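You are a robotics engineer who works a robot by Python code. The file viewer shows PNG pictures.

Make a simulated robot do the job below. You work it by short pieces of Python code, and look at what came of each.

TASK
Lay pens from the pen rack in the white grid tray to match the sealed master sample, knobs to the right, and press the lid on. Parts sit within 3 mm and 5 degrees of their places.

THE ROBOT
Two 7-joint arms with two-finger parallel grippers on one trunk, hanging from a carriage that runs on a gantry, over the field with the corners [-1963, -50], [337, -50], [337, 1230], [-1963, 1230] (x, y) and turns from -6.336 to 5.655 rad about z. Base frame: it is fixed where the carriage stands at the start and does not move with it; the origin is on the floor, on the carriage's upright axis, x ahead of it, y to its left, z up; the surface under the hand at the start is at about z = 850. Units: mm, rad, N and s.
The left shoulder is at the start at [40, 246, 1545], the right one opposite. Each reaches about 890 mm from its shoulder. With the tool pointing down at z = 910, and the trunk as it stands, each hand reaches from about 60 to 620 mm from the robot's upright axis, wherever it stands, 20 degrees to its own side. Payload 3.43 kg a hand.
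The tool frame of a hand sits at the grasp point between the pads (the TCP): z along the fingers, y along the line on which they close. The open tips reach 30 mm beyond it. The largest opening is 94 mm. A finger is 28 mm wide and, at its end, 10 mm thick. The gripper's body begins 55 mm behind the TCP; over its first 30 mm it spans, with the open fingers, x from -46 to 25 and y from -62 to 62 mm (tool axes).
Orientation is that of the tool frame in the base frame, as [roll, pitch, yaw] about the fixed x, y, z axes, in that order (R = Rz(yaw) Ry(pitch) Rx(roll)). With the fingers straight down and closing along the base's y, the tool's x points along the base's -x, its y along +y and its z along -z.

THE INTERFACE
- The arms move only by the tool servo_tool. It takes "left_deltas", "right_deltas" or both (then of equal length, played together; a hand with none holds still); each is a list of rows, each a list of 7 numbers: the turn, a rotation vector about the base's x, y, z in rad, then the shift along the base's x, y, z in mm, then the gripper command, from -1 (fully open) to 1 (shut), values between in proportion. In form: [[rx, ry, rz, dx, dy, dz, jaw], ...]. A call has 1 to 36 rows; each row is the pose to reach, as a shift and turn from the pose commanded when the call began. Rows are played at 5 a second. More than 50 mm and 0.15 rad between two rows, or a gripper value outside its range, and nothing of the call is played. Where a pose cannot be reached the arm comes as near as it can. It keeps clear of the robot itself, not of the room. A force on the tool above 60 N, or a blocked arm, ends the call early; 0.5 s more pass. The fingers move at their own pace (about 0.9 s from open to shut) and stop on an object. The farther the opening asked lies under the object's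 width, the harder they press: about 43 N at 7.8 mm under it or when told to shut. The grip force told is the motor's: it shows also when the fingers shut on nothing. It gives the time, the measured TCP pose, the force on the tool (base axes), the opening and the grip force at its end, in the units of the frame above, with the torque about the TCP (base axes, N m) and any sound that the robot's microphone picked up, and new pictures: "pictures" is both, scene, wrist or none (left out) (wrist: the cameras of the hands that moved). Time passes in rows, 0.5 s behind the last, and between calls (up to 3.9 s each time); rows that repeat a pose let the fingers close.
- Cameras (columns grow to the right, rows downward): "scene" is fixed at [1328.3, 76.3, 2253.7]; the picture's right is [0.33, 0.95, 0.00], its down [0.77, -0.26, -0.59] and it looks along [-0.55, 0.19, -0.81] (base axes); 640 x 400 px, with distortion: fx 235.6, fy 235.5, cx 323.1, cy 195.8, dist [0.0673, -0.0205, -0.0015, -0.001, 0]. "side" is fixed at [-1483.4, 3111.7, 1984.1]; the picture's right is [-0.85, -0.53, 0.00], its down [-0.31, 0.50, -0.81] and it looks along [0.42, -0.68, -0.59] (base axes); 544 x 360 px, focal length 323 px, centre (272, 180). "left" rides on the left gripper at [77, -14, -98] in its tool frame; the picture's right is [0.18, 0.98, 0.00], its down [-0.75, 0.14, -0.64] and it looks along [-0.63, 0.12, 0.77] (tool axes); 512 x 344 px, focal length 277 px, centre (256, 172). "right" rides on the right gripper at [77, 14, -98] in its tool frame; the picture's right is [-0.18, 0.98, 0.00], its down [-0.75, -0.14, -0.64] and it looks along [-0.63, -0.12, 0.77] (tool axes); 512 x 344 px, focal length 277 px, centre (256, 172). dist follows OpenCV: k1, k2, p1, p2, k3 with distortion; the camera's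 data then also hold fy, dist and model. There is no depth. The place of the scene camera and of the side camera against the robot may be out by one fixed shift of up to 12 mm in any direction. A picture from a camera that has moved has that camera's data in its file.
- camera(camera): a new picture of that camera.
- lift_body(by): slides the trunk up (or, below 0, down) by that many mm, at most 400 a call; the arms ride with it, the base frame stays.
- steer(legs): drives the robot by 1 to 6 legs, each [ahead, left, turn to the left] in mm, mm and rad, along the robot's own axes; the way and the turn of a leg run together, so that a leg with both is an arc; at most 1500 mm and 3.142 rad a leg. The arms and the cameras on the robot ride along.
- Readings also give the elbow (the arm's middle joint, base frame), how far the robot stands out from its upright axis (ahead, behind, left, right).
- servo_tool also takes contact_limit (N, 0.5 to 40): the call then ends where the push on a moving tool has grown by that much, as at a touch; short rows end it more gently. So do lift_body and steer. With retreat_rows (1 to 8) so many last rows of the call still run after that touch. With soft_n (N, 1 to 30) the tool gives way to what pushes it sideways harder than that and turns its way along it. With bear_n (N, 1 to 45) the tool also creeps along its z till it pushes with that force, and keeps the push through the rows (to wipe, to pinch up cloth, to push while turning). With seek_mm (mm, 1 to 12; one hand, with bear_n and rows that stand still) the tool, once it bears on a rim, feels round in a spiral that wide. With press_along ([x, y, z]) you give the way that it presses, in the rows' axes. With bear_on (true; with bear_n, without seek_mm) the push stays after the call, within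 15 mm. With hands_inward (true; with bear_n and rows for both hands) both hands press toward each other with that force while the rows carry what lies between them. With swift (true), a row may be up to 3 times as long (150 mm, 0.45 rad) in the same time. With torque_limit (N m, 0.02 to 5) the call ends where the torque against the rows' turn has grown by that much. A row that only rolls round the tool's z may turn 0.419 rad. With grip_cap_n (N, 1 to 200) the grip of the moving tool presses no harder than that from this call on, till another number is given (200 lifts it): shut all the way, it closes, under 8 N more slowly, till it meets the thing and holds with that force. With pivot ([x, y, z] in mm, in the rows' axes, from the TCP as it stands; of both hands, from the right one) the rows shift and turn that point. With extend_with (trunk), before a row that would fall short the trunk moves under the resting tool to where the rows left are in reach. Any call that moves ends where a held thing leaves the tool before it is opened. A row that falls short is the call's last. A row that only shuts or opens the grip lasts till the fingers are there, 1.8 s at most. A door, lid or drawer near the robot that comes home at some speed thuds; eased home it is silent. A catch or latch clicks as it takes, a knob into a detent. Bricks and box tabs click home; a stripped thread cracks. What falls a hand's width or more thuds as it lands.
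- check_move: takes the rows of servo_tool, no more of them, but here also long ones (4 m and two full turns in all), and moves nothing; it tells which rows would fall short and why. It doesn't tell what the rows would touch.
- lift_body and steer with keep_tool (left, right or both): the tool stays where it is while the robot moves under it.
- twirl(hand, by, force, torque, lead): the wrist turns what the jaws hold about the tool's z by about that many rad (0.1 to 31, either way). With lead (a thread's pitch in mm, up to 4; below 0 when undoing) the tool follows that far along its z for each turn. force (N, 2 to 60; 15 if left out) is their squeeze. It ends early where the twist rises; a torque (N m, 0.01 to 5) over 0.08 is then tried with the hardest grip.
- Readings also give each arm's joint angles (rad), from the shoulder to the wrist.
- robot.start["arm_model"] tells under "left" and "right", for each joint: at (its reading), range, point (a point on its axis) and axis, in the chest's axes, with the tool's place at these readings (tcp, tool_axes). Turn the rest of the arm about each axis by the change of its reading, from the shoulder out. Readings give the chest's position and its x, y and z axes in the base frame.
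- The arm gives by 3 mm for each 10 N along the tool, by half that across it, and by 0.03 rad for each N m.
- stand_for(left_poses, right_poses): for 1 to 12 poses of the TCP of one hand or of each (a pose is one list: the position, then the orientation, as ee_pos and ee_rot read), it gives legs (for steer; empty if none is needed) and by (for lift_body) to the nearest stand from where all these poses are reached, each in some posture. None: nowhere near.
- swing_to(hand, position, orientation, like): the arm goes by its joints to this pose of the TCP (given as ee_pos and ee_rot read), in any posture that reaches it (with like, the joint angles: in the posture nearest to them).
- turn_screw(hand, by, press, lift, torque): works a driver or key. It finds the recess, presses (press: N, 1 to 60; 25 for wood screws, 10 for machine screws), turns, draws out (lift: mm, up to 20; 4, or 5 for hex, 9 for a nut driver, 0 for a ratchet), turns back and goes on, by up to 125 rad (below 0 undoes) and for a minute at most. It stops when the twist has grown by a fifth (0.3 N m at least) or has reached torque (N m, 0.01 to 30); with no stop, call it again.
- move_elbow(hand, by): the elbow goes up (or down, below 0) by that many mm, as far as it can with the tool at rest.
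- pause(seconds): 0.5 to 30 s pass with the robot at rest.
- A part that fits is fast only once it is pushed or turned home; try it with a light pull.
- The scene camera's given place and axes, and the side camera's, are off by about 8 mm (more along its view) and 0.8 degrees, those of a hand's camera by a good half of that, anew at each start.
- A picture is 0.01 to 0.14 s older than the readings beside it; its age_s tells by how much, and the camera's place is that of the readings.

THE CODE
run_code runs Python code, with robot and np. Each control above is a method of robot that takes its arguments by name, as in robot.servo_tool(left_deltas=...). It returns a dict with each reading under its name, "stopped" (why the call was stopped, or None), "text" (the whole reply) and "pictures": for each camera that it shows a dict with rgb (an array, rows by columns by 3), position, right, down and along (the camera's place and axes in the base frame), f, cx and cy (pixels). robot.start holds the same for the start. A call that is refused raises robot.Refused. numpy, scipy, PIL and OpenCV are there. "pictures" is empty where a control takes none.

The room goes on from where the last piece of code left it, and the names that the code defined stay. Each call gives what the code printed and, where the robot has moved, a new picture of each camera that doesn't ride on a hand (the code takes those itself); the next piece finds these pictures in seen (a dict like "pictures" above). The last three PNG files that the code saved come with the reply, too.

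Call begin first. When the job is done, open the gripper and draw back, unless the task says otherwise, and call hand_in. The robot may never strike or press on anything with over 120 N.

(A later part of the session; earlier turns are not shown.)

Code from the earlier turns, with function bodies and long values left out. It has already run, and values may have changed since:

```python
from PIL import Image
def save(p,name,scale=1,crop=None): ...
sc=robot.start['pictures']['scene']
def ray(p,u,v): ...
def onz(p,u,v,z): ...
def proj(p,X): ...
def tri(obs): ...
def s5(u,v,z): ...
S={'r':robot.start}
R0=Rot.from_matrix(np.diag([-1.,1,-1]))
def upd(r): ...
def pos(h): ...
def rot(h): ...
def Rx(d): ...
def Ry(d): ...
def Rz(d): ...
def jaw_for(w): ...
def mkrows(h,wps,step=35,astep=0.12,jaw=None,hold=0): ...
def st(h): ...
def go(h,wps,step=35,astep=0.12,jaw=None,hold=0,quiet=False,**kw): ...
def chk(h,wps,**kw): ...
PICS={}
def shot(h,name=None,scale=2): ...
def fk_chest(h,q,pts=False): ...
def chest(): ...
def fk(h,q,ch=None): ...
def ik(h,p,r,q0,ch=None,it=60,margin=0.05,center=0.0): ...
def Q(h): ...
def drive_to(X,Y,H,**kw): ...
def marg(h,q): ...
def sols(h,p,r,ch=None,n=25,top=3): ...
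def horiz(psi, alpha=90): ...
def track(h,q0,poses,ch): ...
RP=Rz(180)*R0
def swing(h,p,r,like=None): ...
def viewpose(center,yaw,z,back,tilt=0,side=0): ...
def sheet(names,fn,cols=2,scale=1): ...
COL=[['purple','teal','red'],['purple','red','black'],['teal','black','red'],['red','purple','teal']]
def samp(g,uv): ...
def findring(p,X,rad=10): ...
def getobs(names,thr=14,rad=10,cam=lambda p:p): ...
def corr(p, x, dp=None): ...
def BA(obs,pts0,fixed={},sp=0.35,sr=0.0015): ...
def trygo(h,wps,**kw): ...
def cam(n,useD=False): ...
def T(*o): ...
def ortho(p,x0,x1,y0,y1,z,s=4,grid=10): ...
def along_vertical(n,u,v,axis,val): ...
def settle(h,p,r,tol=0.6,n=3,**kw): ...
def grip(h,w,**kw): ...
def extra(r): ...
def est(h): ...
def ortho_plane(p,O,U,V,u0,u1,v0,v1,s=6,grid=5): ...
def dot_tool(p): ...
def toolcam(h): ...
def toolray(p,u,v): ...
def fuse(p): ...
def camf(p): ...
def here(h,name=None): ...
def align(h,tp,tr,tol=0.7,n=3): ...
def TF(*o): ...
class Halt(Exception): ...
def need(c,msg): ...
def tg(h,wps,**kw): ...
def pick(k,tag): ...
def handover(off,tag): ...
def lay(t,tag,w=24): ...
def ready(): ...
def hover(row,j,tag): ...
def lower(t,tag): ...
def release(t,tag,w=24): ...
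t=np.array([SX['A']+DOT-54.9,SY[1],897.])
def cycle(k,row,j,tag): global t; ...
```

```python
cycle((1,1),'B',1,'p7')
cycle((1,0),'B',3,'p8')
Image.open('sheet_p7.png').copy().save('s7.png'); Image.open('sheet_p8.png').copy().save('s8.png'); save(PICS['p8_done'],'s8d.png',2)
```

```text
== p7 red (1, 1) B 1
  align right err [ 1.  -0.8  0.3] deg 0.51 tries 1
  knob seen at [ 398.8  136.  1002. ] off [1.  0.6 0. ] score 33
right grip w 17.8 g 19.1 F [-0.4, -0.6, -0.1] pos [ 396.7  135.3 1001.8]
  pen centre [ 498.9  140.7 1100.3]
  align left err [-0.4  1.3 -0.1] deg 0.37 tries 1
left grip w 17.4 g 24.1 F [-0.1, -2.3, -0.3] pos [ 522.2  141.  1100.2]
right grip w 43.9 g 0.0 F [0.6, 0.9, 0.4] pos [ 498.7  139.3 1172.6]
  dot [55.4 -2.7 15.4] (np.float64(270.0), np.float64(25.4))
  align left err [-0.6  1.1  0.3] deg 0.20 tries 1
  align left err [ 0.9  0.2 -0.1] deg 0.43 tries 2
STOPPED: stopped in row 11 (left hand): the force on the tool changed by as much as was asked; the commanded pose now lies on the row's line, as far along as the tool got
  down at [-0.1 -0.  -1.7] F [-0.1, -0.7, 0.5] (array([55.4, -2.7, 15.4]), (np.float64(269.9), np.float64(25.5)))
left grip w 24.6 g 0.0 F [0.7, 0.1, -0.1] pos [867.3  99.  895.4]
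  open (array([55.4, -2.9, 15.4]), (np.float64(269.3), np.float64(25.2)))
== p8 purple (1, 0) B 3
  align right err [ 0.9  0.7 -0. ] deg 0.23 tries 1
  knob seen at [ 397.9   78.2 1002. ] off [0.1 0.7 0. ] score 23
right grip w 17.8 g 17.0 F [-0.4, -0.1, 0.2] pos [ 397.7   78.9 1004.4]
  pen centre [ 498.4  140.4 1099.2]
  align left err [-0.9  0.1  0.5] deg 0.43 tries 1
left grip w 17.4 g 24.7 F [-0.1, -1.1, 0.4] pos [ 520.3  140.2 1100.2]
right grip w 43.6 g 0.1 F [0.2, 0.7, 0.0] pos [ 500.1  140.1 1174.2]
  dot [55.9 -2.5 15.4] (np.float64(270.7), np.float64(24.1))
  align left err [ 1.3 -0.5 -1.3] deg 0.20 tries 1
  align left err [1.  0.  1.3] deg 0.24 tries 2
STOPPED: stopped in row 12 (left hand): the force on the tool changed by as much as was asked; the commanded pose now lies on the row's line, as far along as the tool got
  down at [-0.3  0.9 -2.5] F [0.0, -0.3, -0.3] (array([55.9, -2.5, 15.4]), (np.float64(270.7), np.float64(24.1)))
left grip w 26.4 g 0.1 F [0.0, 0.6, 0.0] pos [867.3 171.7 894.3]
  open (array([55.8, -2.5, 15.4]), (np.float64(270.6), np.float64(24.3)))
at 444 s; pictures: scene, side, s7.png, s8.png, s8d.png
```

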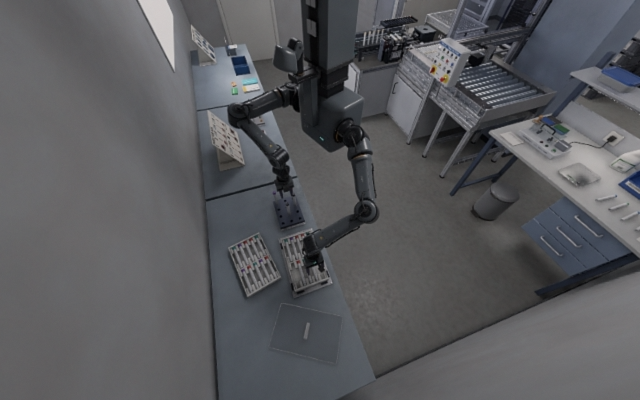

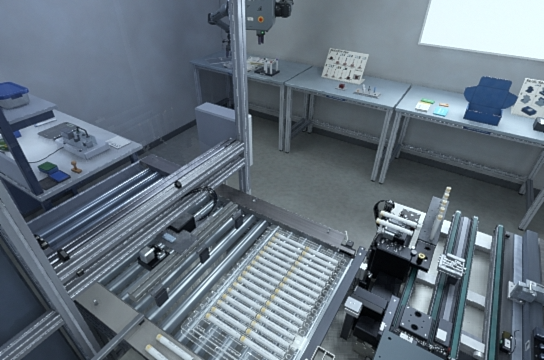

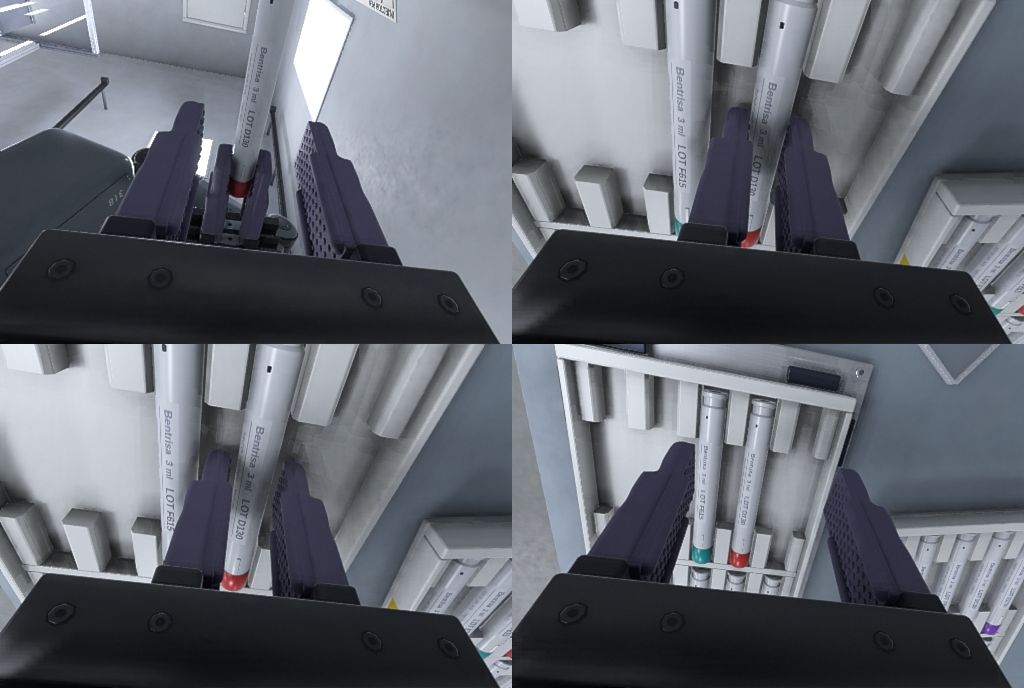

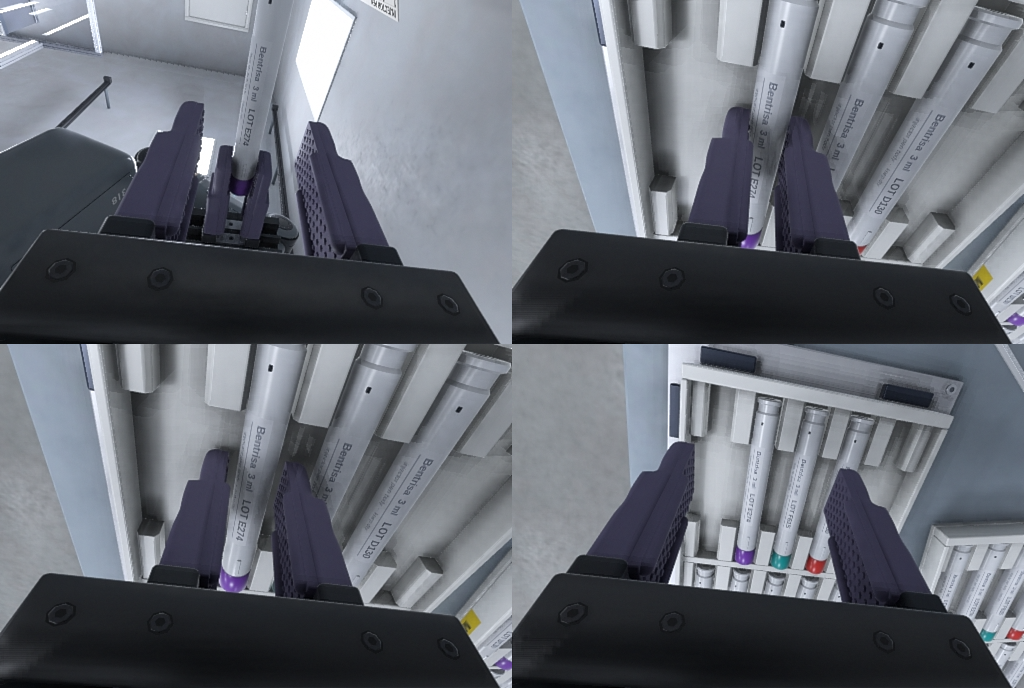

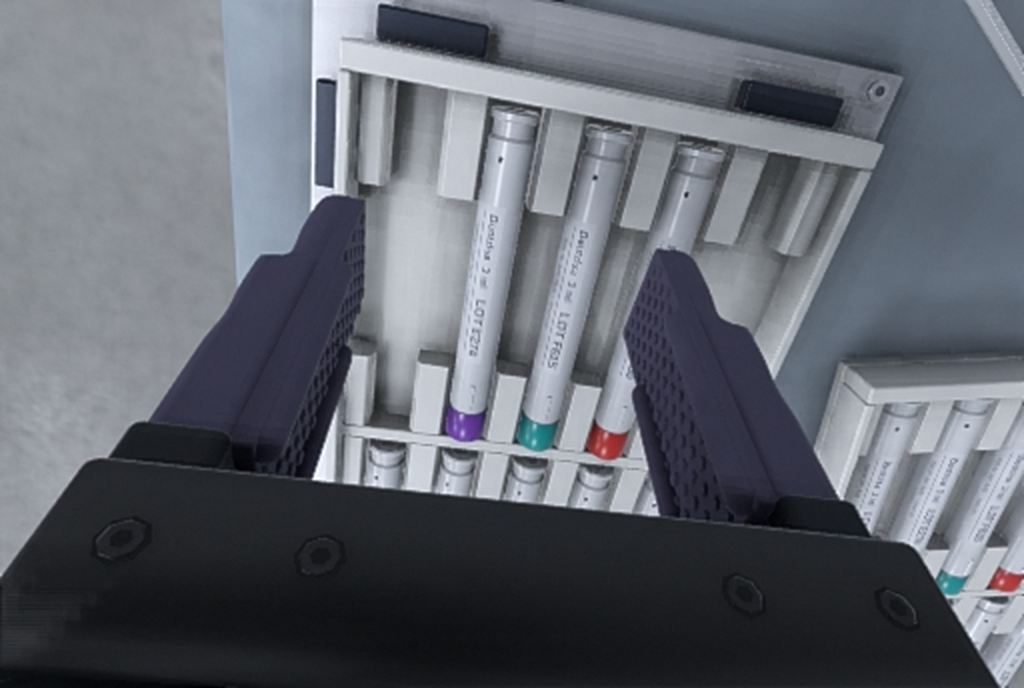

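```python
cycle((0,0),'B',0,'p9')
cycle((0,2),'B',4,'p10')
Image.open('sheet_p9.png').copy().save('s7.png'); Image.open('sheet_p10.png').copy().save('s8.png'); save(PICS['p10_done'],'s8d.png',2)
```

```text
== p9 purple (0, 0) B 0
  align right err [ 0.6 -0.6  0.8] deg 0.10 tries 0
  knob seen at [ 340.4   77.2 1002. ] off [ 0.5 -0.2  0. ] score 23
right grip w 18.0 g 16.9 F [-0.3, 0.0, 0.2] pos [ 338.1   78.  1001.7]
  pen centre [ 501.9  141.1 1101.5]
  align left err [-0.2 -0.1 -0.4] deg 0.04 tries 0
left grip w 17.3 g 24.9 F [-0.7, -0.4, -0.2] pos [ 525.4  140.9 1101.2]
right grip w 43.9 g 0.1 F [0.7, -0.1, 0.3] pos [ 501.7  141.6 1174.4]
  dot [56.5 -2.8 15.4] (np.float64(270.4), np.float64(21.8))
  align left err [0.8 0.4 1.5] deg 0.22 tries 1
  align left err [ 0.5 -0.3  0.8] deg 0.18 tries 2
STOPPED: stopped in row 11 (left hand): the force on the tool changed by as much as was asked; the commanded pose now lies on the row's line, as far along as the tool got
  down at [ 0.6  0.2 -0.1] F [0.5, 0.0, 0.0] (array([56.5, -2.8, 15.4]), (np.float64(270.3), np.float64(21.7)))
left grip w 23.2 g 0.1 F [1.0, 0.8, -0.2] pos [867.3  63.1 897.2]
  open (array([56.3, -2.9, 15.4]), (np.float64(269.8), np.float64(22.3)))
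== p10 red (0, 2) B 4
  align right err [ 0.6  0.  -0.6] deg 0.13 tries 0
  knob seen at [ 340.5  194.  1002. ] off [0.6 0.7 0. ] score 50
right grip w 18.0 g 17.2 F [0.4, 0.3, 0.7] pos [ 340.3  191.6 1002.6]
  pen centre [ 504.  139. 1103.]
  align left err [-0.   0.1 -1.2] deg 0.21 tries 0
left grip w 17.5 g 24.6 F [-0.4, 0.6, 0.4] pos [ 527.   139.4 1101.7]
right grip w 43.7 g 0.1 F [0.5, 0.0, -0.1] pos [ 501.7  139.2 1176.5]
  dot [55.7 -2.8 15.4] (np.float64(269.7), np.float64(24.4))
  align left err [-0.1 -2.   0.6] deg 0.32 tries 1
  align left err [-0.2 -0.7 -0.2] deg 0.24 tries 1
STOPPED: stopped in row 3 (left hand): the force on the tool changed by as much as was asked; the commanded pose now lies on the row's line, as far along as the tool got
  down at [-1.2 -0.5 15.1] F [-0.5, -0.5, 1.0] (array([55.7, -2.8, 15.4]), (np.float64(269.7), np.float64(24.4)))
Traceback (most recent call last):
  File "code43", line 2, in <module>
    cycle((0,2),'B',4,'p10')
    ~~~~~^^^^^^^^^^^^^^^^^^^
  File "code40", line 5, in cycle
    ready(); off=pick(k,tag); handover(off,tag); t=hover(row,j,tag); lower(t,tag); release(t,tag,w=23.2 if j in(0,4) else 24)
                                                                     ~~~~~^^^^^^^
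  File "code37", line 16, in lower
    need(pos('left')[2]<899.5,'not down')
    ~~~~^^^^^^^^^^^^^^^^^^^^^^^^^^^^^^^^^
  File "code35", line 7, in need
    if not c: raise Halt(msg)
              ^^^^^^^^^^^^^^^
Halt: not down
at 521 s; pictures: scene, side, p10_lab.png, p10_hov.png, p10_down.png
```

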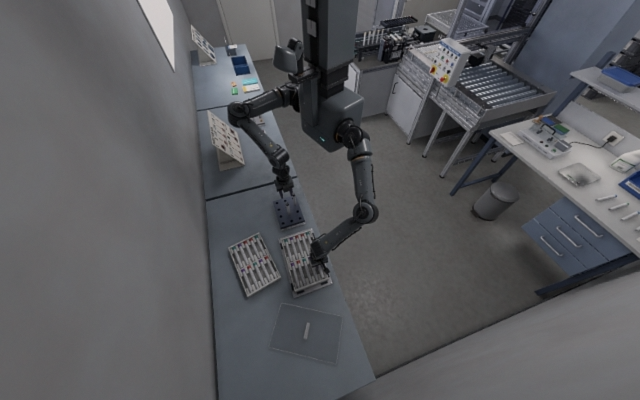

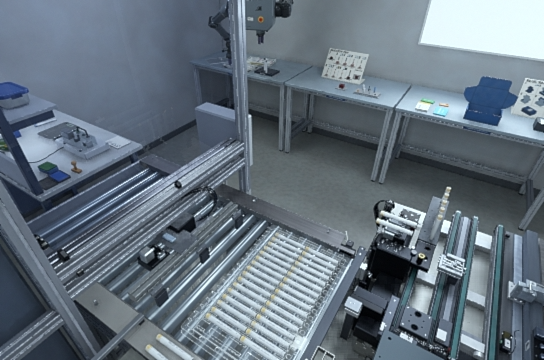

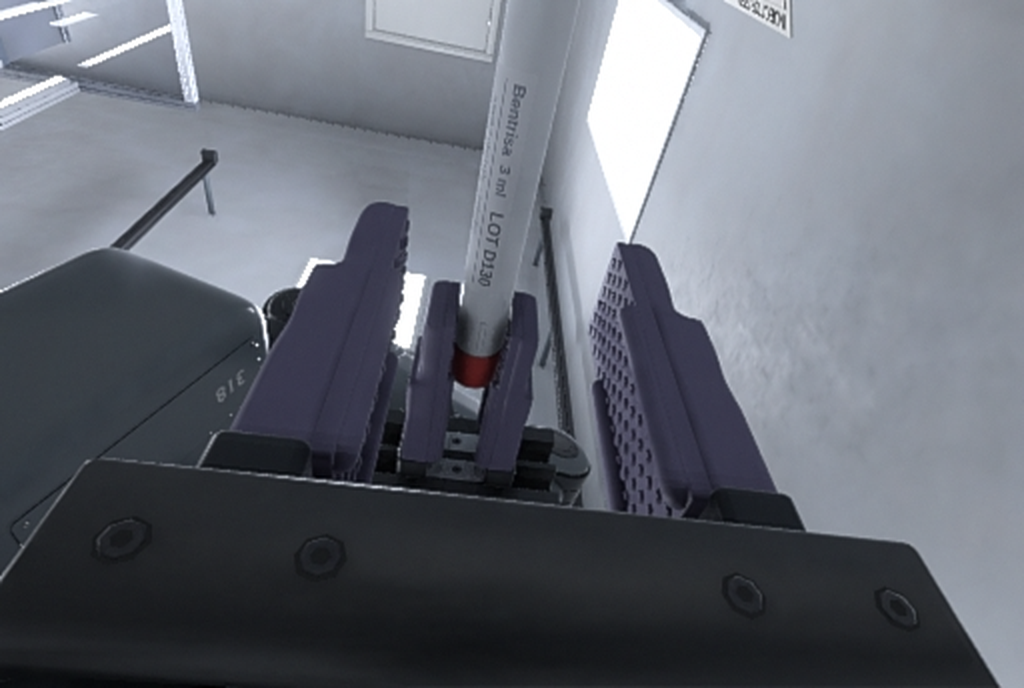

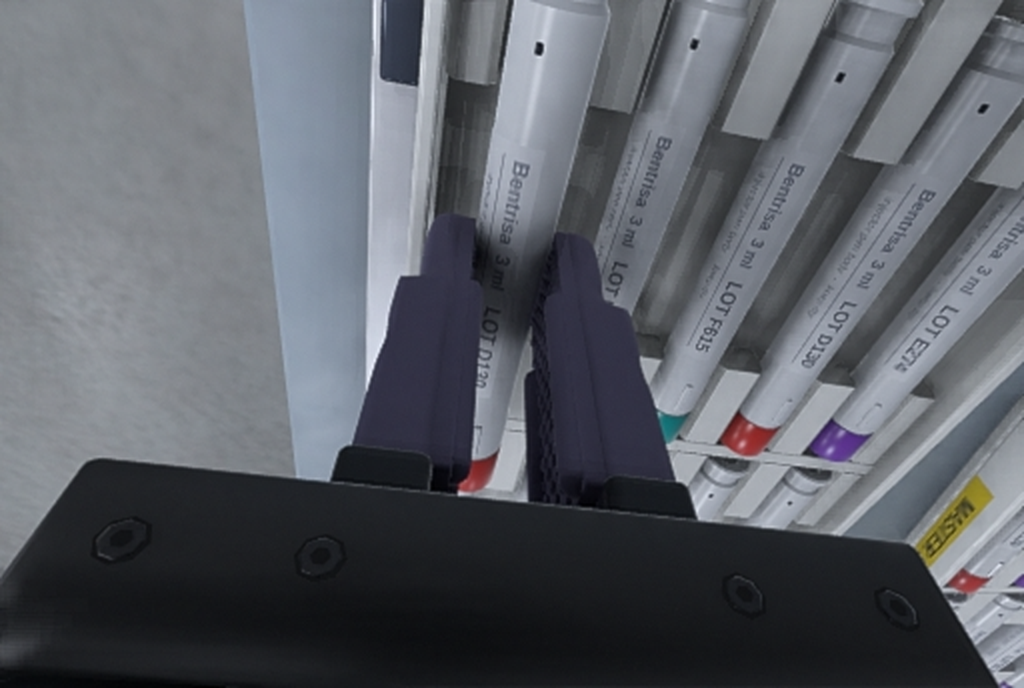

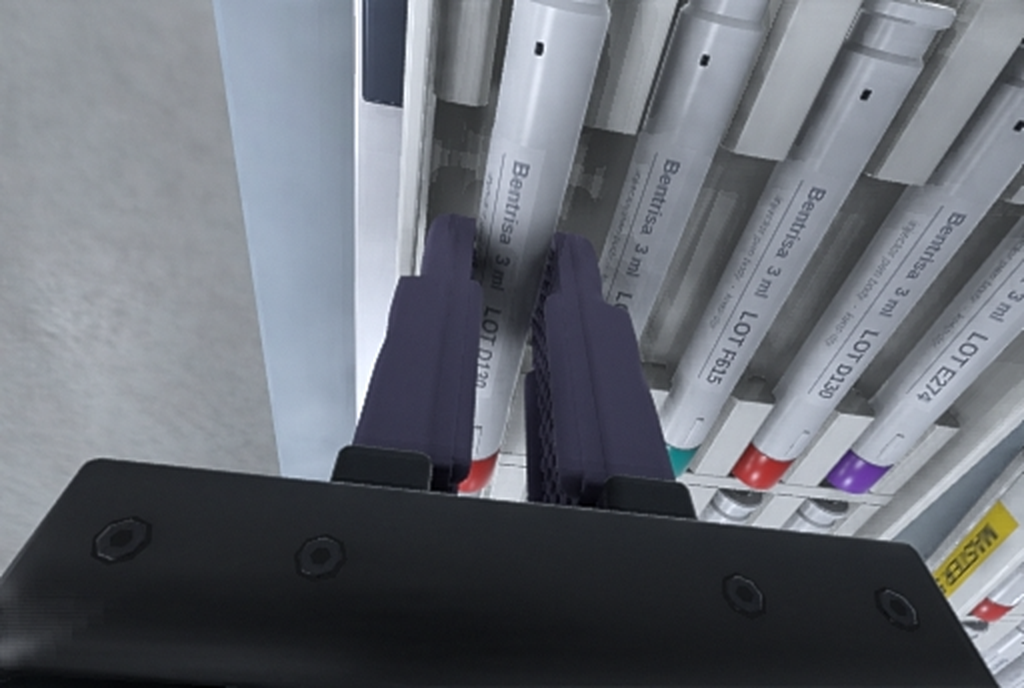

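```python
go('left',[(t+[0.7,0,17],RP)],hold=1,quiet=True)
align('left',t+[0.7,0,17],RP,tol=0.8,n=2)
r=go('left',[(t+[0.7,0,4],RP),(t+[0.3,0,-4],RP)],step=2,hold=1,contact_limit=3,quiet=True)
p=here('left','p10_down'); print('  down at',pos('left')-t,'F',S['r']['left_ft_force'],dot_tool(p))
need(pos('left')[2]<899.5,'not down')
release(t,'p10',w=23.2)
```

```text
align left err [ 1.4  0.4 -0.5] deg 0.34 tries 2
STOPPED: stopped in row 12 (left hand): the force on the tool changed by as much as was asked; the commanded pose now lies on the row's line, as far along as the tool got
  down at [-0.1  0.6 -0.4] F [0.8, -0.3, 0.1] (array([55.7, -2.8, 15.4]), (np.float64(269.7), np.float64(24.4)))
left grip w 23.1 g 0.1 F [-0.6, -0.3, 0.1] pos [867.6 208.4 896.3]
  open (array([55.8, -3.4, 15.4]), (np.float64(268.1), np.float64(23.8)))
at 531 s; pictures: scene, side, p10_done.png, sheet_p10.png, ortho_p10.png
```

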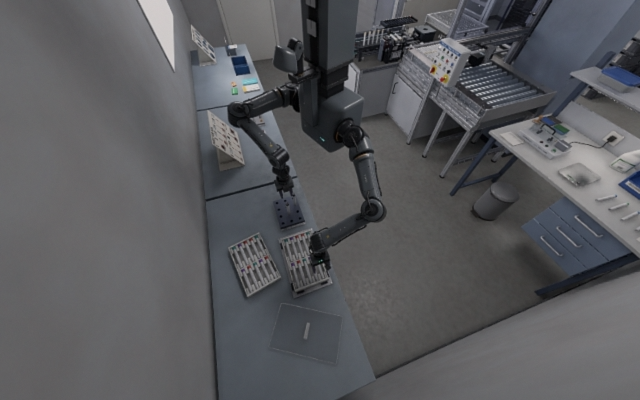

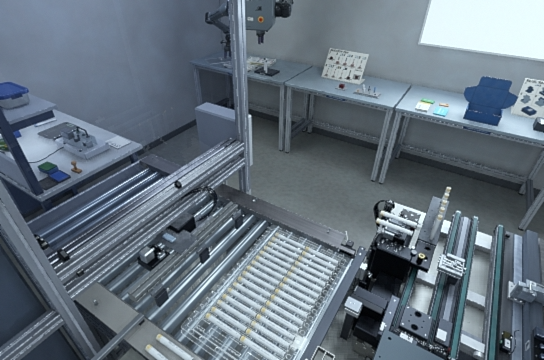

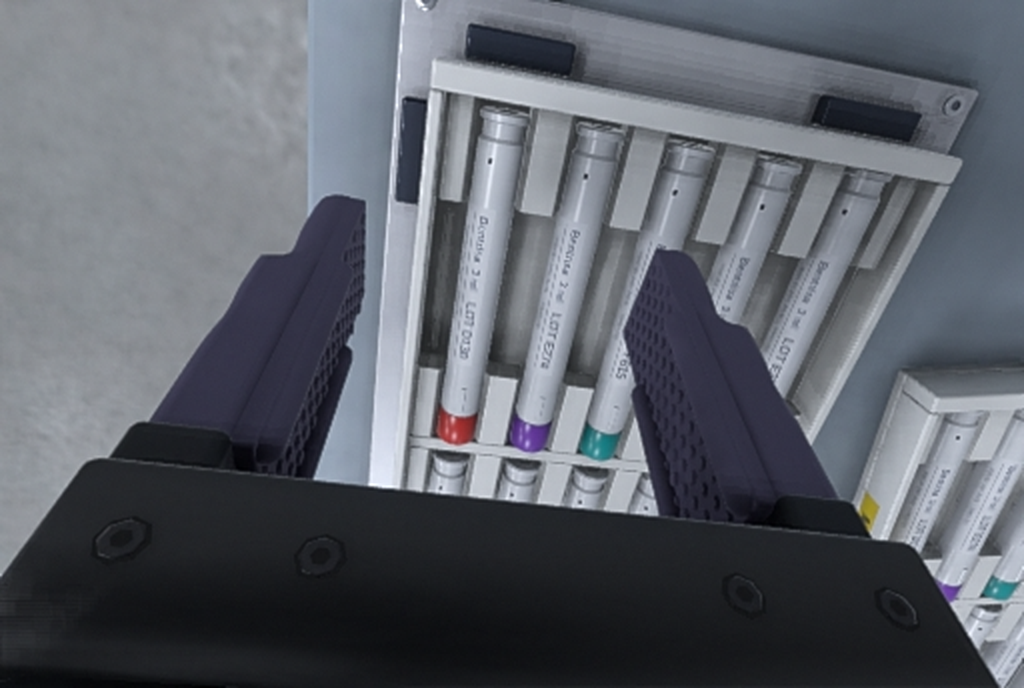

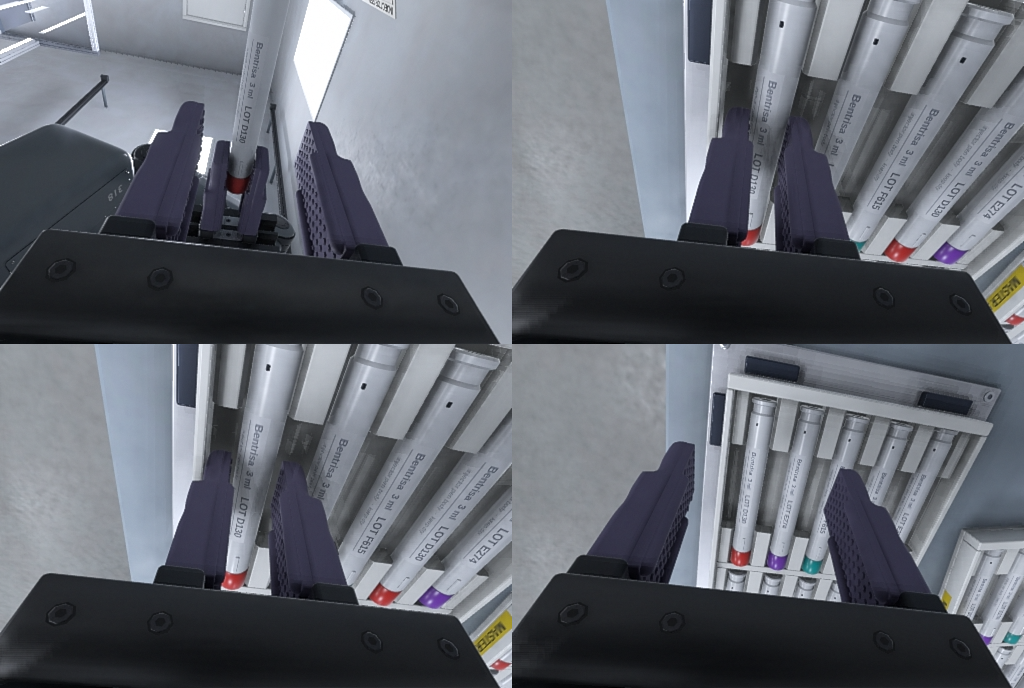

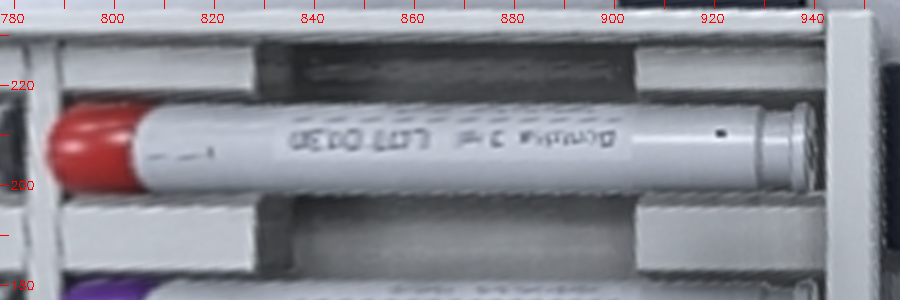

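```python
tg('right',[([330,130,1175],R0),([200,140,1160],Rz(20)*R0)],jaw=-1)
tg('left',[([860,120,1100],RP),([850,20,1180],Ry(-5)*RP)],jaw=-1,hold=2); st('left')
p=here('left','ov1')
save(ortho(camf(p),500,980,-300,260,874,2,grid=20),'ov1o.png')
tg('left',[([900,100,1120],Rz(-60)*RP),([930,100,1100],Rz(-120)*RP),([950,90,1100],Rz(-180)*RP)],hold=2); st('left')
p=here('left','lid0')
for u,v in[(210,122),(228,122),(243,165),(218,165)]: print(onz(sc,u,v,850),onz(sc,u,v,1080))
```

```text
CHECK: right hand would fall short: row 9 (row 9: joint 4, 5 at its end (1 is at the shoulder); short by 21.0 mm and 0.052 rad; the last pose is in reach with the trunk moved by 50.0 mm; with extend_with the robot looks for a place from which the rows are in reach)
Traceback (most recent call last):
  File "code45", line 2, in <module>
    tg('right',[([330,130,1175],R0),([200,140,1160],Rz(20)*R0)],jaw=-1)
    ~~^^^^^^^^^^^^^^^^^^^^^^^^^^^^^^^^^^^^^^^^^^^^^^^^^^^^^^^^^^^^^^^^^
  File "code35", line 9, in tg
    r=trygo(h,wps,quiet=True,**kw); need(r is not None,'out of reach'); extra(r)
                                    ~~~~^^^^^^^^^^^^^^^^^^^^^^^^^^^^^^
  File "code35", line 7, in need
    if not c: raise Halt(msg)
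              ^^^^^^^^^^^^^^^
Halt: out of reach
at 531 s; pictures: scene, side
```

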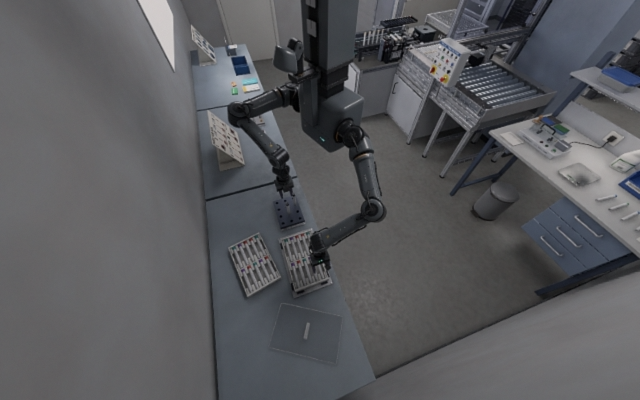

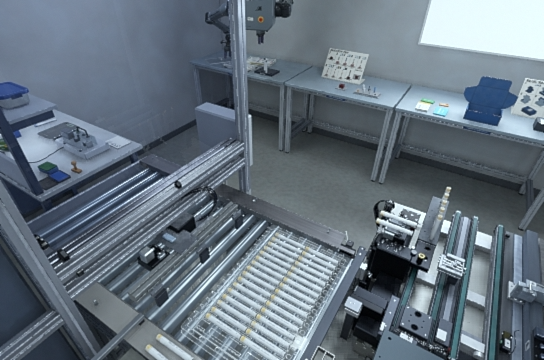

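```python
tg('right',[([330,110,1170],R0),([260,100,1160],Rz(20)*R0)],jaw=-1)
tg('left',[([860,120,1100],RP),([850,20,1180],Ry(-5)*RP)],jaw=-1,hold=2); st('left')
p=here('left','ov1')
save(ortho(camf(p),500,980,-300,260,874,2,grid=20),'ov1o.png')
tg('left',[([900,100,1120],Rz(-60)*RP),([930,100,1100],Rz(-120)*RP),([950,90,1100],Rz(-180)*RP)],hold=2); st('left')
p=here('left','lid0')
for u,v in[(210,122),(228,122),(243,165),(218,165)]: print(onz(sc,u,v,850),onz(sc,u,v,1080))
```

```text
left pos [ 849.8   20.  1179.3] rpy [179.9  -5.3   0.1] F [-0.7 -0.3 -0.1] w 93.9 g 0.0 q [1.61, 0.67, -1.88, 1.26, -1.32, 0.02, 0.25] elb [ 851.7  294.6 1518.6]
left pos [ 949.4   90.3 1102.8] rpy [ 179.9    0.  -180. ] F [-1.   0.1  0.3] w 93.9 g 0.0 q [1.71, 0.76, -2.38, 1.21, -0.92, 0.33, -2.99] elb [ 872.3  329.7 1517.3]
[-771.7 -306.8  850. ] [-427.6 -244.  1080. ]
[-722.7 -151.8  850. ] [-386.7 -114.4 1080. ]
[-132.  -101.2  850. ] [ 107.2  -72.1 1080. ]
[-194.2 -287.3  850. ] [  55.3 -227.7 1080. ]
at 541 s; pictures: scene, side, ov1.png, ov1o.png, lid0.png
```

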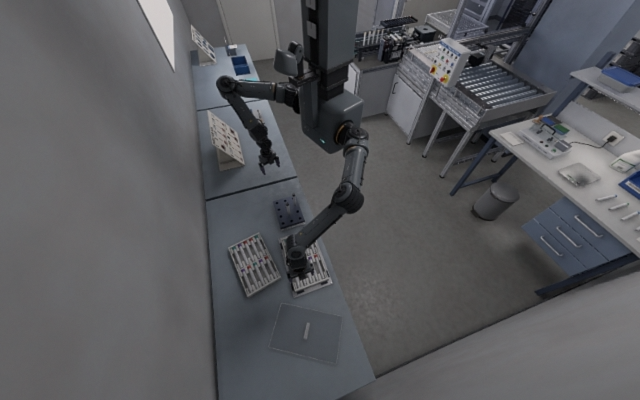

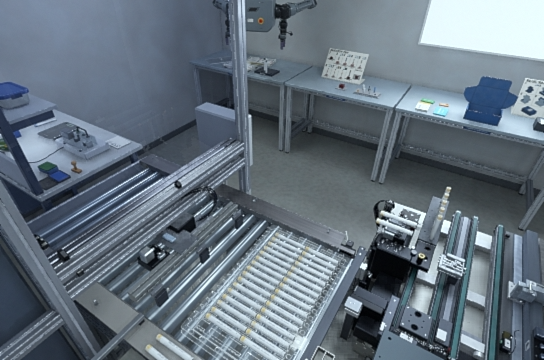

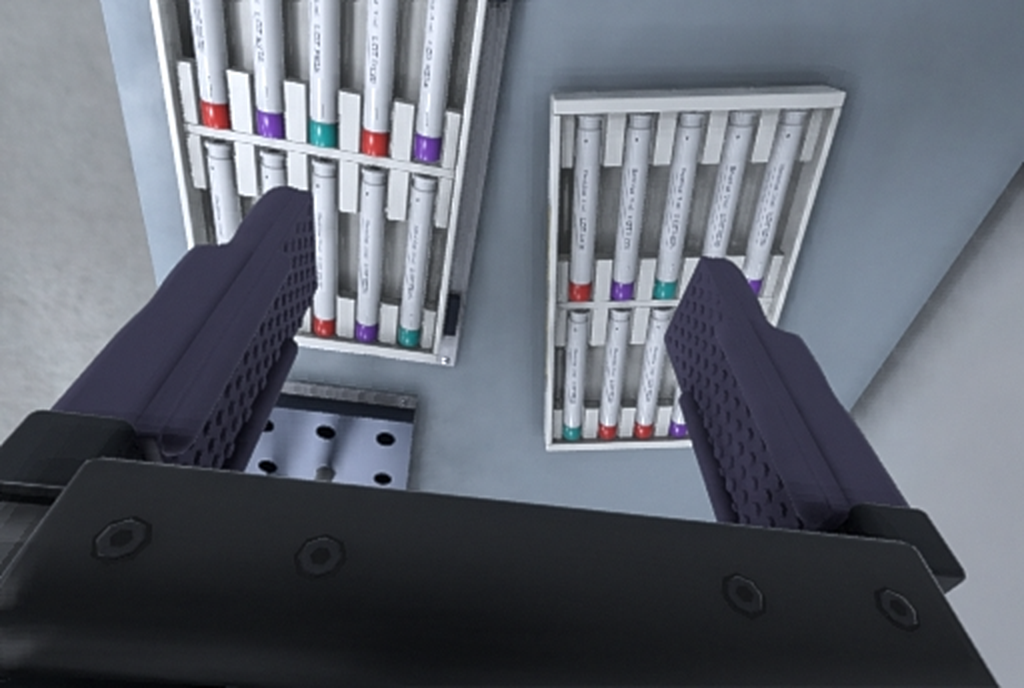

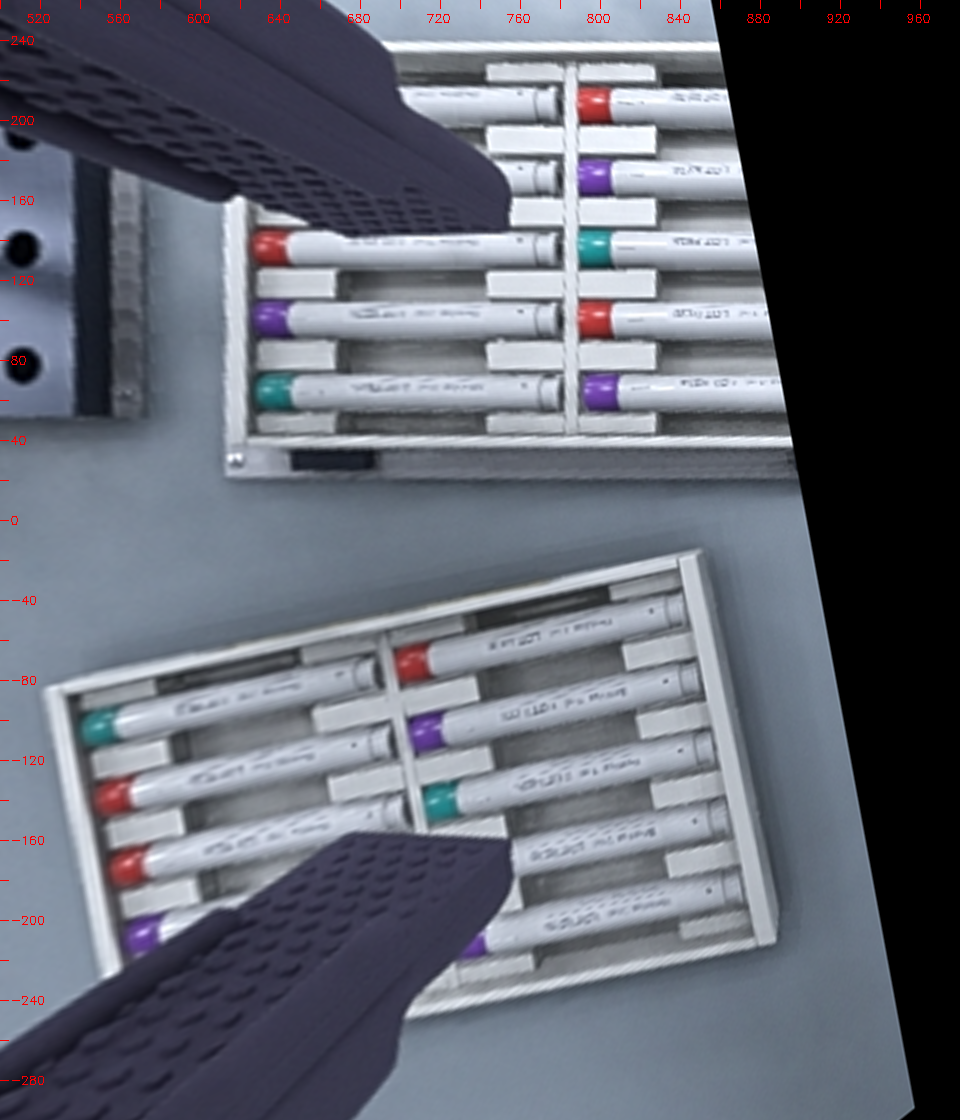

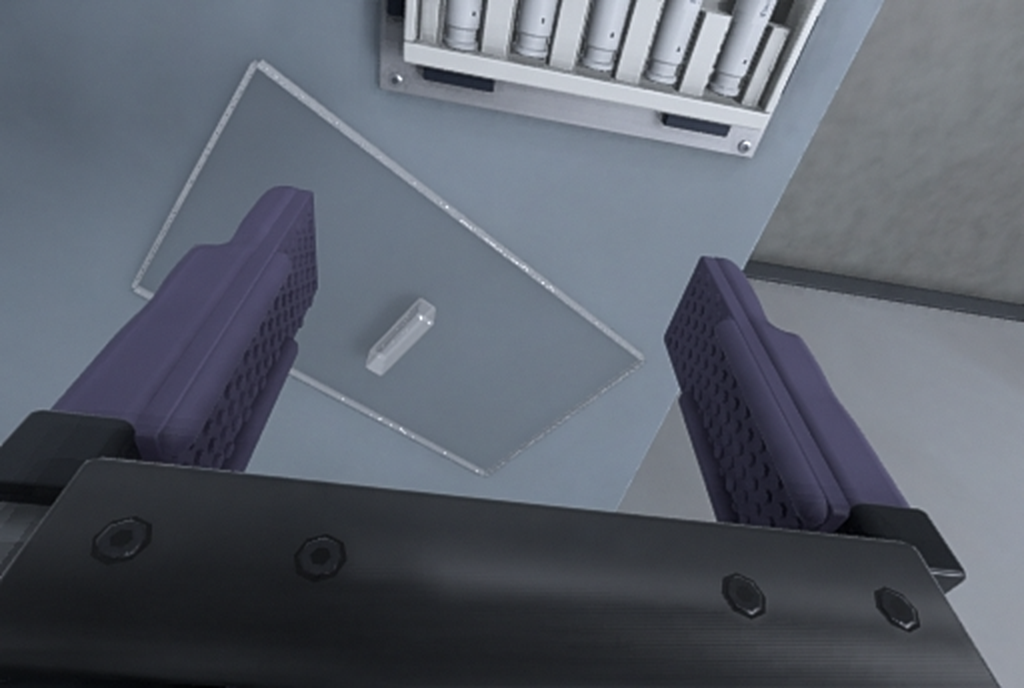

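```python
tg('left',[([900,100,1100],Rz(120)*R0)])
print([onz(camf('lid0'),u/2,v/2,857) for u,v in[(257,62),(645,360),(487,476),(133,290)]],[onz(camf('lid0'),u/2,v/2,878) for u,v in[(427,306),(374,368)]])
poses=[([1152,50,1050],Rz(150)*R0),([1152,50,885],Rz(150)*R0),([1152,50,980],Rz(150)*R0),([785,135,980],Rz(90)*R0),([785,135,915],Rz(90)*R0),([660,135,915],Rz(90)*R0),([900,135,915],Rz(90)*R0)]
for Y in(150,230,300):
  for hd in(-100,-85,-70):
    for z in(1330,1400):
        ch=(np.array([335,Y,z]),Rz(hd).as_matrix())
        ml,qs=track('left',[1.4,1.2,-2.0,1.2,-1,0,-1],poses,ch)
        print(Y,hd,z,np.round(ml,2).tolist(),np.round(qs[1],2).tolist(),np.round(qs[4],2).tolist())
```

```text
[array([973.3, -45.6, 857. ]), array([1145.6,  238.7,  857. ]), array([1319.3,  136. ,  857. ]), array([1147. , -151.1,  857. ])] [array([1107.4,   61.8,  878. ]), array([1173.4,   26.7,  878. ])]
150 -100 1330 [0.41, 0.71, 0.66, 0.0, 0.14, -0.07, 0.43] [-0.11, 1.66, -1.86, 1.02, 0.48, 0.59, -0.09] [-0.39, 1.89, -1.76, 2.37, 0.61, -0.38, -1.72]
150 -100 1400 [0.54, 0.74, 0.82, 0.15, 0.31, 0.13, 0.59] [-0.41, 1.44, -1.48, 0.78, 0.4, 0.63, -0.12] [-0.38, 1.7, -1.64, 2.2, 0.5, -0.44, -1.64]
150 -85 1330 [0.57, 0.77, 0.69, -0.04, 0.08, -0.13, 0.36] [0.07, 1.62, -1.03, 1.01, -0.7, 0.49, -0.96] [0.01, 2.01, -1.51, 2.43, -0.07, -0.42, -1.6]
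150 -85 1400 [0.69, 0.69, 0.8, 0.09, 0.26, 0.09, 0.52] [0.29, 1.38, -1.21, 0.73, -0.74, 0.48, -1.09] [-0.16, 1.79, -1.38, 2.26, -0.03, -0.47, -1.6]
150 -70 1330 [0.0, 0.32, 0.09, -0.01, 0.12, -0.07, 0.04] [1.08, 1.18, -1.55, 0.65, -1.15, 0.23, -1.36] [0.23, 1.8, -1.14, 2.4, -0.72, -0.42, -1.45]
150 -70 1400 [0.09, 0.39, 0.26, 0.13, 0.3, 0.12, 0.56] [1.03, 0.99, -1.96, 0.42, -0.85, 0.57, -1.15] [0.05, 1.63, -1.08, 2.22, -0.62, -0.49, -1.56]
230 -100 1330 [0.51, 0.88, 0.63, -0.02, 0.11, -0.11, 0.4] [-0.1, 1.69, -1.52, 1.01, 0.06, 0.67, -0.3] [-0.2, 2.02, -1.55, 2.4, 0.2, -0.38, -1.46]
230 -100 1400 [0.64, 0.72, 0.81, 0.12, 0.28, 0.1, 0.56] [-0.2, 1.46, -1.31, 0.76, -0.08, 0.7, -0.43] [-0.23, 1.79, -1.48, 2.23, 0.15, -0.43, -1.44]
230 -85 1330 [0.55, 0.39, 0.18, -0.01, 0.12, -0.06, 0.01] [0.69, 1.39, -1.26, 0.7, -1.08, 0.32, -1.24] [0.2, 1.91, -1.28, 2.4, -0.52, -0.39, -1.33]
230 -85 1400 [0.18, 0.44, 0.34, 0.13, 0.29, 0.13, 0.55] [0.78, 1.19, -1.72, 0.48, -0.8, 0.59, -1.06] [-0.01, 1.72, -1.18, 2.22, -0.42, -0.46, -1.4]
230 -70 1330 [0.0, 0.39, 0.12, 0.09, 0.22, 0.02, 0.45] [1.28, 0.9, -2.14, 0.42, -0.99, 0.6, -1.12] [0.35, 1.54, -0.94, 2.29, -1.12, -0.4, -1.27]
230 -70 1400 [0.12, 0.06, 0.35, 0.23, 0.39, 0.23, 0.55] [1.08, 0.77, -2.51, 0.26, -0.43, 0.91, -0.58] [0.33, 1.42, -1.08, 2.12, -0.97, -0.49, -1.42]
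300 -100 1330 [0.6, 0.81, 0.71, 0.01, 0.14, -0.06, 0.43] [0.0, 1.59, -1.21, 0.85, -0.48, 0.69, -0.66] [0.01, 2.03, -1.39, 2.37, -0.19, -0.33, -1.25]
300 -100 1400 [0.74, 0.45, 0.89, 0.15, 0.32, 0.14, 0.58] [0.27, 1.32, -1.5, 0.48, -0.48, 0.77, -0.71] [-0.09, 1.8, -1.33, 2.2, -0.16, -0.39, -1.28]
300 -85 1330 [0.0, 0.41, 0.1, 0.08, 0.21, 0.03, 0.48] [1.14, 1.16, -1.94, 0.45, -1.0, 0.58, -1.11] [0.12, 1.77, -0.93, 2.31, -0.8, -0.33, -1.17]
300 -85 1400 [0.1, 0.25, 0.34, 0.22, 0.38, 0.23, 0.63] [0.93, 1.0, -2.27, 0.29, -0.47, 0.88, -0.61] [0.11, 1.59, -1.03, 2.14, -0.73, -0.42, -1.29]
300 -70 1330 [0.03, -0.02, 0.06, 0.06, 0.2, 0.15, 0.26] [1.27, 0.71, -2.57, 0.28, -0.65, 0.95, -0.68] [0.89, 1.34, -1.35, 2.15, -1.27, -0.36, -1.18]
300 -70 1400 [0.06, -0.11, 0.0, -0.76, -0.66, -0.8, -0.47] [1.23, 0.72, -2.57, 0.43, -0.48, 0.82, -0.54] [0.99, 0.41, -1.11, 0.03, -1.47, -0.23, -2.37]
at 546 s; pictures: scene, side
```

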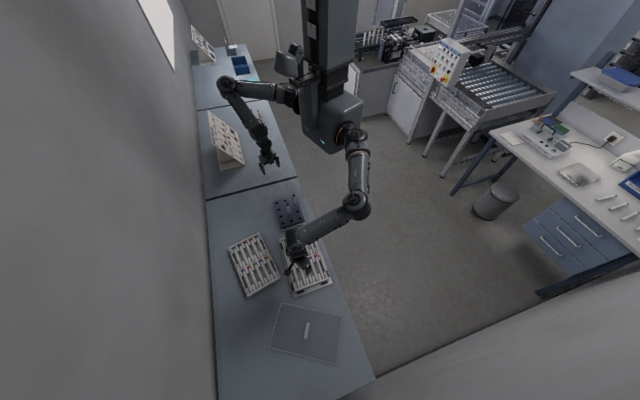

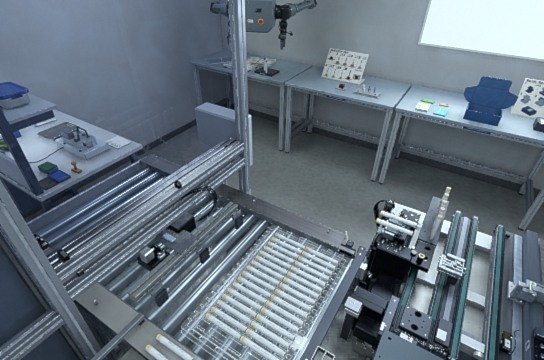

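```python
tg('left',[([950,300,1130],Rz(150)*R0),([965,470,1150],Rz(170)*R0)]); st('left'); st('right')
r=upd(robot.steer(legs=[[0,0,float(np.radians(-92)-S['r']['robot x, y, heading'][2])]])); print(r['stopped'],r['robot x, y, heading'])
r=drive_to(335,260,np.radians(-92)); st('left'); st('right')
r=upd(robot.lift_body(by=float(1400-chest()[0][2]))); print(r['text'])
```

```text
left pos [ 966.6  470.1 1151.2] rpy [179.8  -0.1 -10.2] F [-0.8 -0.7 -0.3] w 93.9 g 0.0 q [1.47, 1.98, -1.8, 1.95, -1.25, -0.08, -0.58] elb [ 842.4  710.6 1512.1]
right pos [ 258.    99.4 1157.5] rpy [-179.9    0.3 -160.3] F [ 0.9  0.1 -0.3] w 94.1 g 0.2 q [1.81, 0.71, -2.18, 2.39, -1.12, -0.2, 1.58] elb [  19.4    0.6 1551. ]
None [333.6, 447.5, -1.614]
[339.0, 261.6, -1.599] None
left pos [ 929.6   41.7 1151.2] rpy [179.9  -0.2 -32.4] F [ 0.4 -0.5  0.1] w 93.9 g 0.1 q [1.47, 1.98, -1.8, 1.95, -1.25, -0.08, -0.58] elb [ 906.3  310.6 1510.1]
right pos [ 136.   -33.7 1157.3] rpy [179.9   0.3 177.7] F [-0.5 -0.3 -0.8] w 94.1 g 0.0 q [1.81, 0.71, -2.18, 2.39, -1.12, -0.19, 1.58] elb [-123.   -36.2 1552.5]
clock: 554.5
left_ee_pos: [930.4, 40.3, 1047.0]
left_ee_rot: [3.139, -0.004, -0.566]
left_ft_force: [0.1, 0.6, -0.7]
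left_ft_torque: [0.04, 0.0, -0.02]
left_width: 93.9
left_grasp_force: 0.0
left_joint angles: [1.48, 1.983, -1.808, 1.948, -1.257, -0.082, -0.586]
left_elbow: [904.9, 309.3, 1403.1]
right_ee_pos: [136.1, -35.2, 1053.5]
right_ee_rot: [3.14, 0.006, 3.101]
right_ft_force: [0.1, 0.8, 0.2]
right_ft_torque: [-0.01, 0.03, -0.01]
right_width: 94.1
right_grasp_force: 0.1
right_joint angles: [1.805, 0.714, -2.185, 2.386, -1.115, -0.199, 1.583]
right_elbow: [-119.5, -38.8, 1445.5]
trunk travel left (down, up): [-552.0, 229.0]
robot x, y, heading: [339.0, 261.1, -1.599]
stands out: [382.0, 138.0, 700.0, 528.0]
chest position: [335.8, 258.9, 1401.0]
chest axes: [[-0.0293, -0.9996, 0.0001], [0.9996, -0.0293, 0.0001], [0.0, 0.0001, 1.0]]
at 555 s; pictures: scene, side
```

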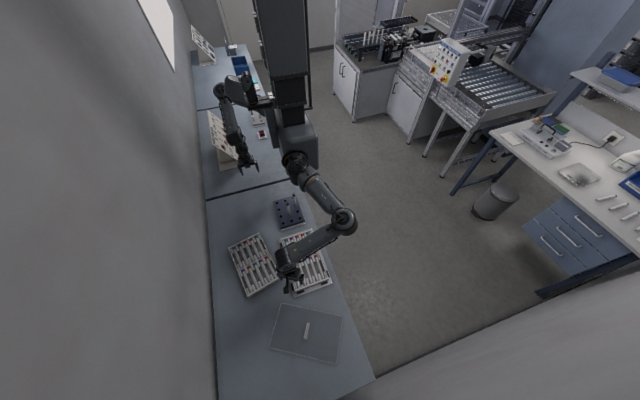

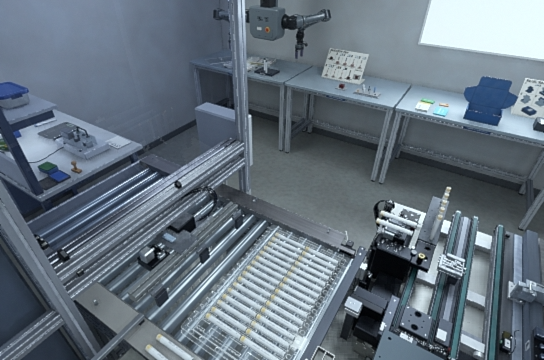

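```python
LC=np.array([1146,43.5,0.])
tg('left',[([1100,43,1050],Rz(149)*R0)])
tg('left',[viewpose(LC,149,1080,-20,10)],hold=2); here('left','L1'); st('left')
tg('left',[viewpose(LC,149,950,0,0)],hold=2); here('left','L2'); st('left')
tg('left',[viewpose(LC,59,960,0,0)],hold=2); here('left','L3'); st('left')
```

```text
left pos [1128.    54.3 1081.1] rpy [-179.7  -10.1  -30.9] F [-0.2  0.8 -0.2] w 93.9 g 0.1 q [1.51, 1.93, -1.75, 1.33, -1.19, -0.01, -1.09] elb [ 911.7  292.7 1408.8]
left pos [1145.2   46.8  950.3] rpy [-179.9    0.4  -30.9] F [ 0.5 -0.7 -0.3] w 93.9 g 0.0 q [1.28, 1.49, -2.25, 0.86, -0.72, 0.56, -0.88] elb [ 916.4  161.7 1371.9]
left pos [1145.4   41.1  959.7] rpy [ 179.7   -0.5 -121.3] F [ 0.4 -0.2 -0.4] w 93.9 g 0.1 q [1.36, 1.5, -2.29, 0.86, -0.76, 0.55, -2.49] elb [ 916.5  162.3 1376.3]
at 562 s; pictures: scene, side, L1.png, L2.png, L3.png
```

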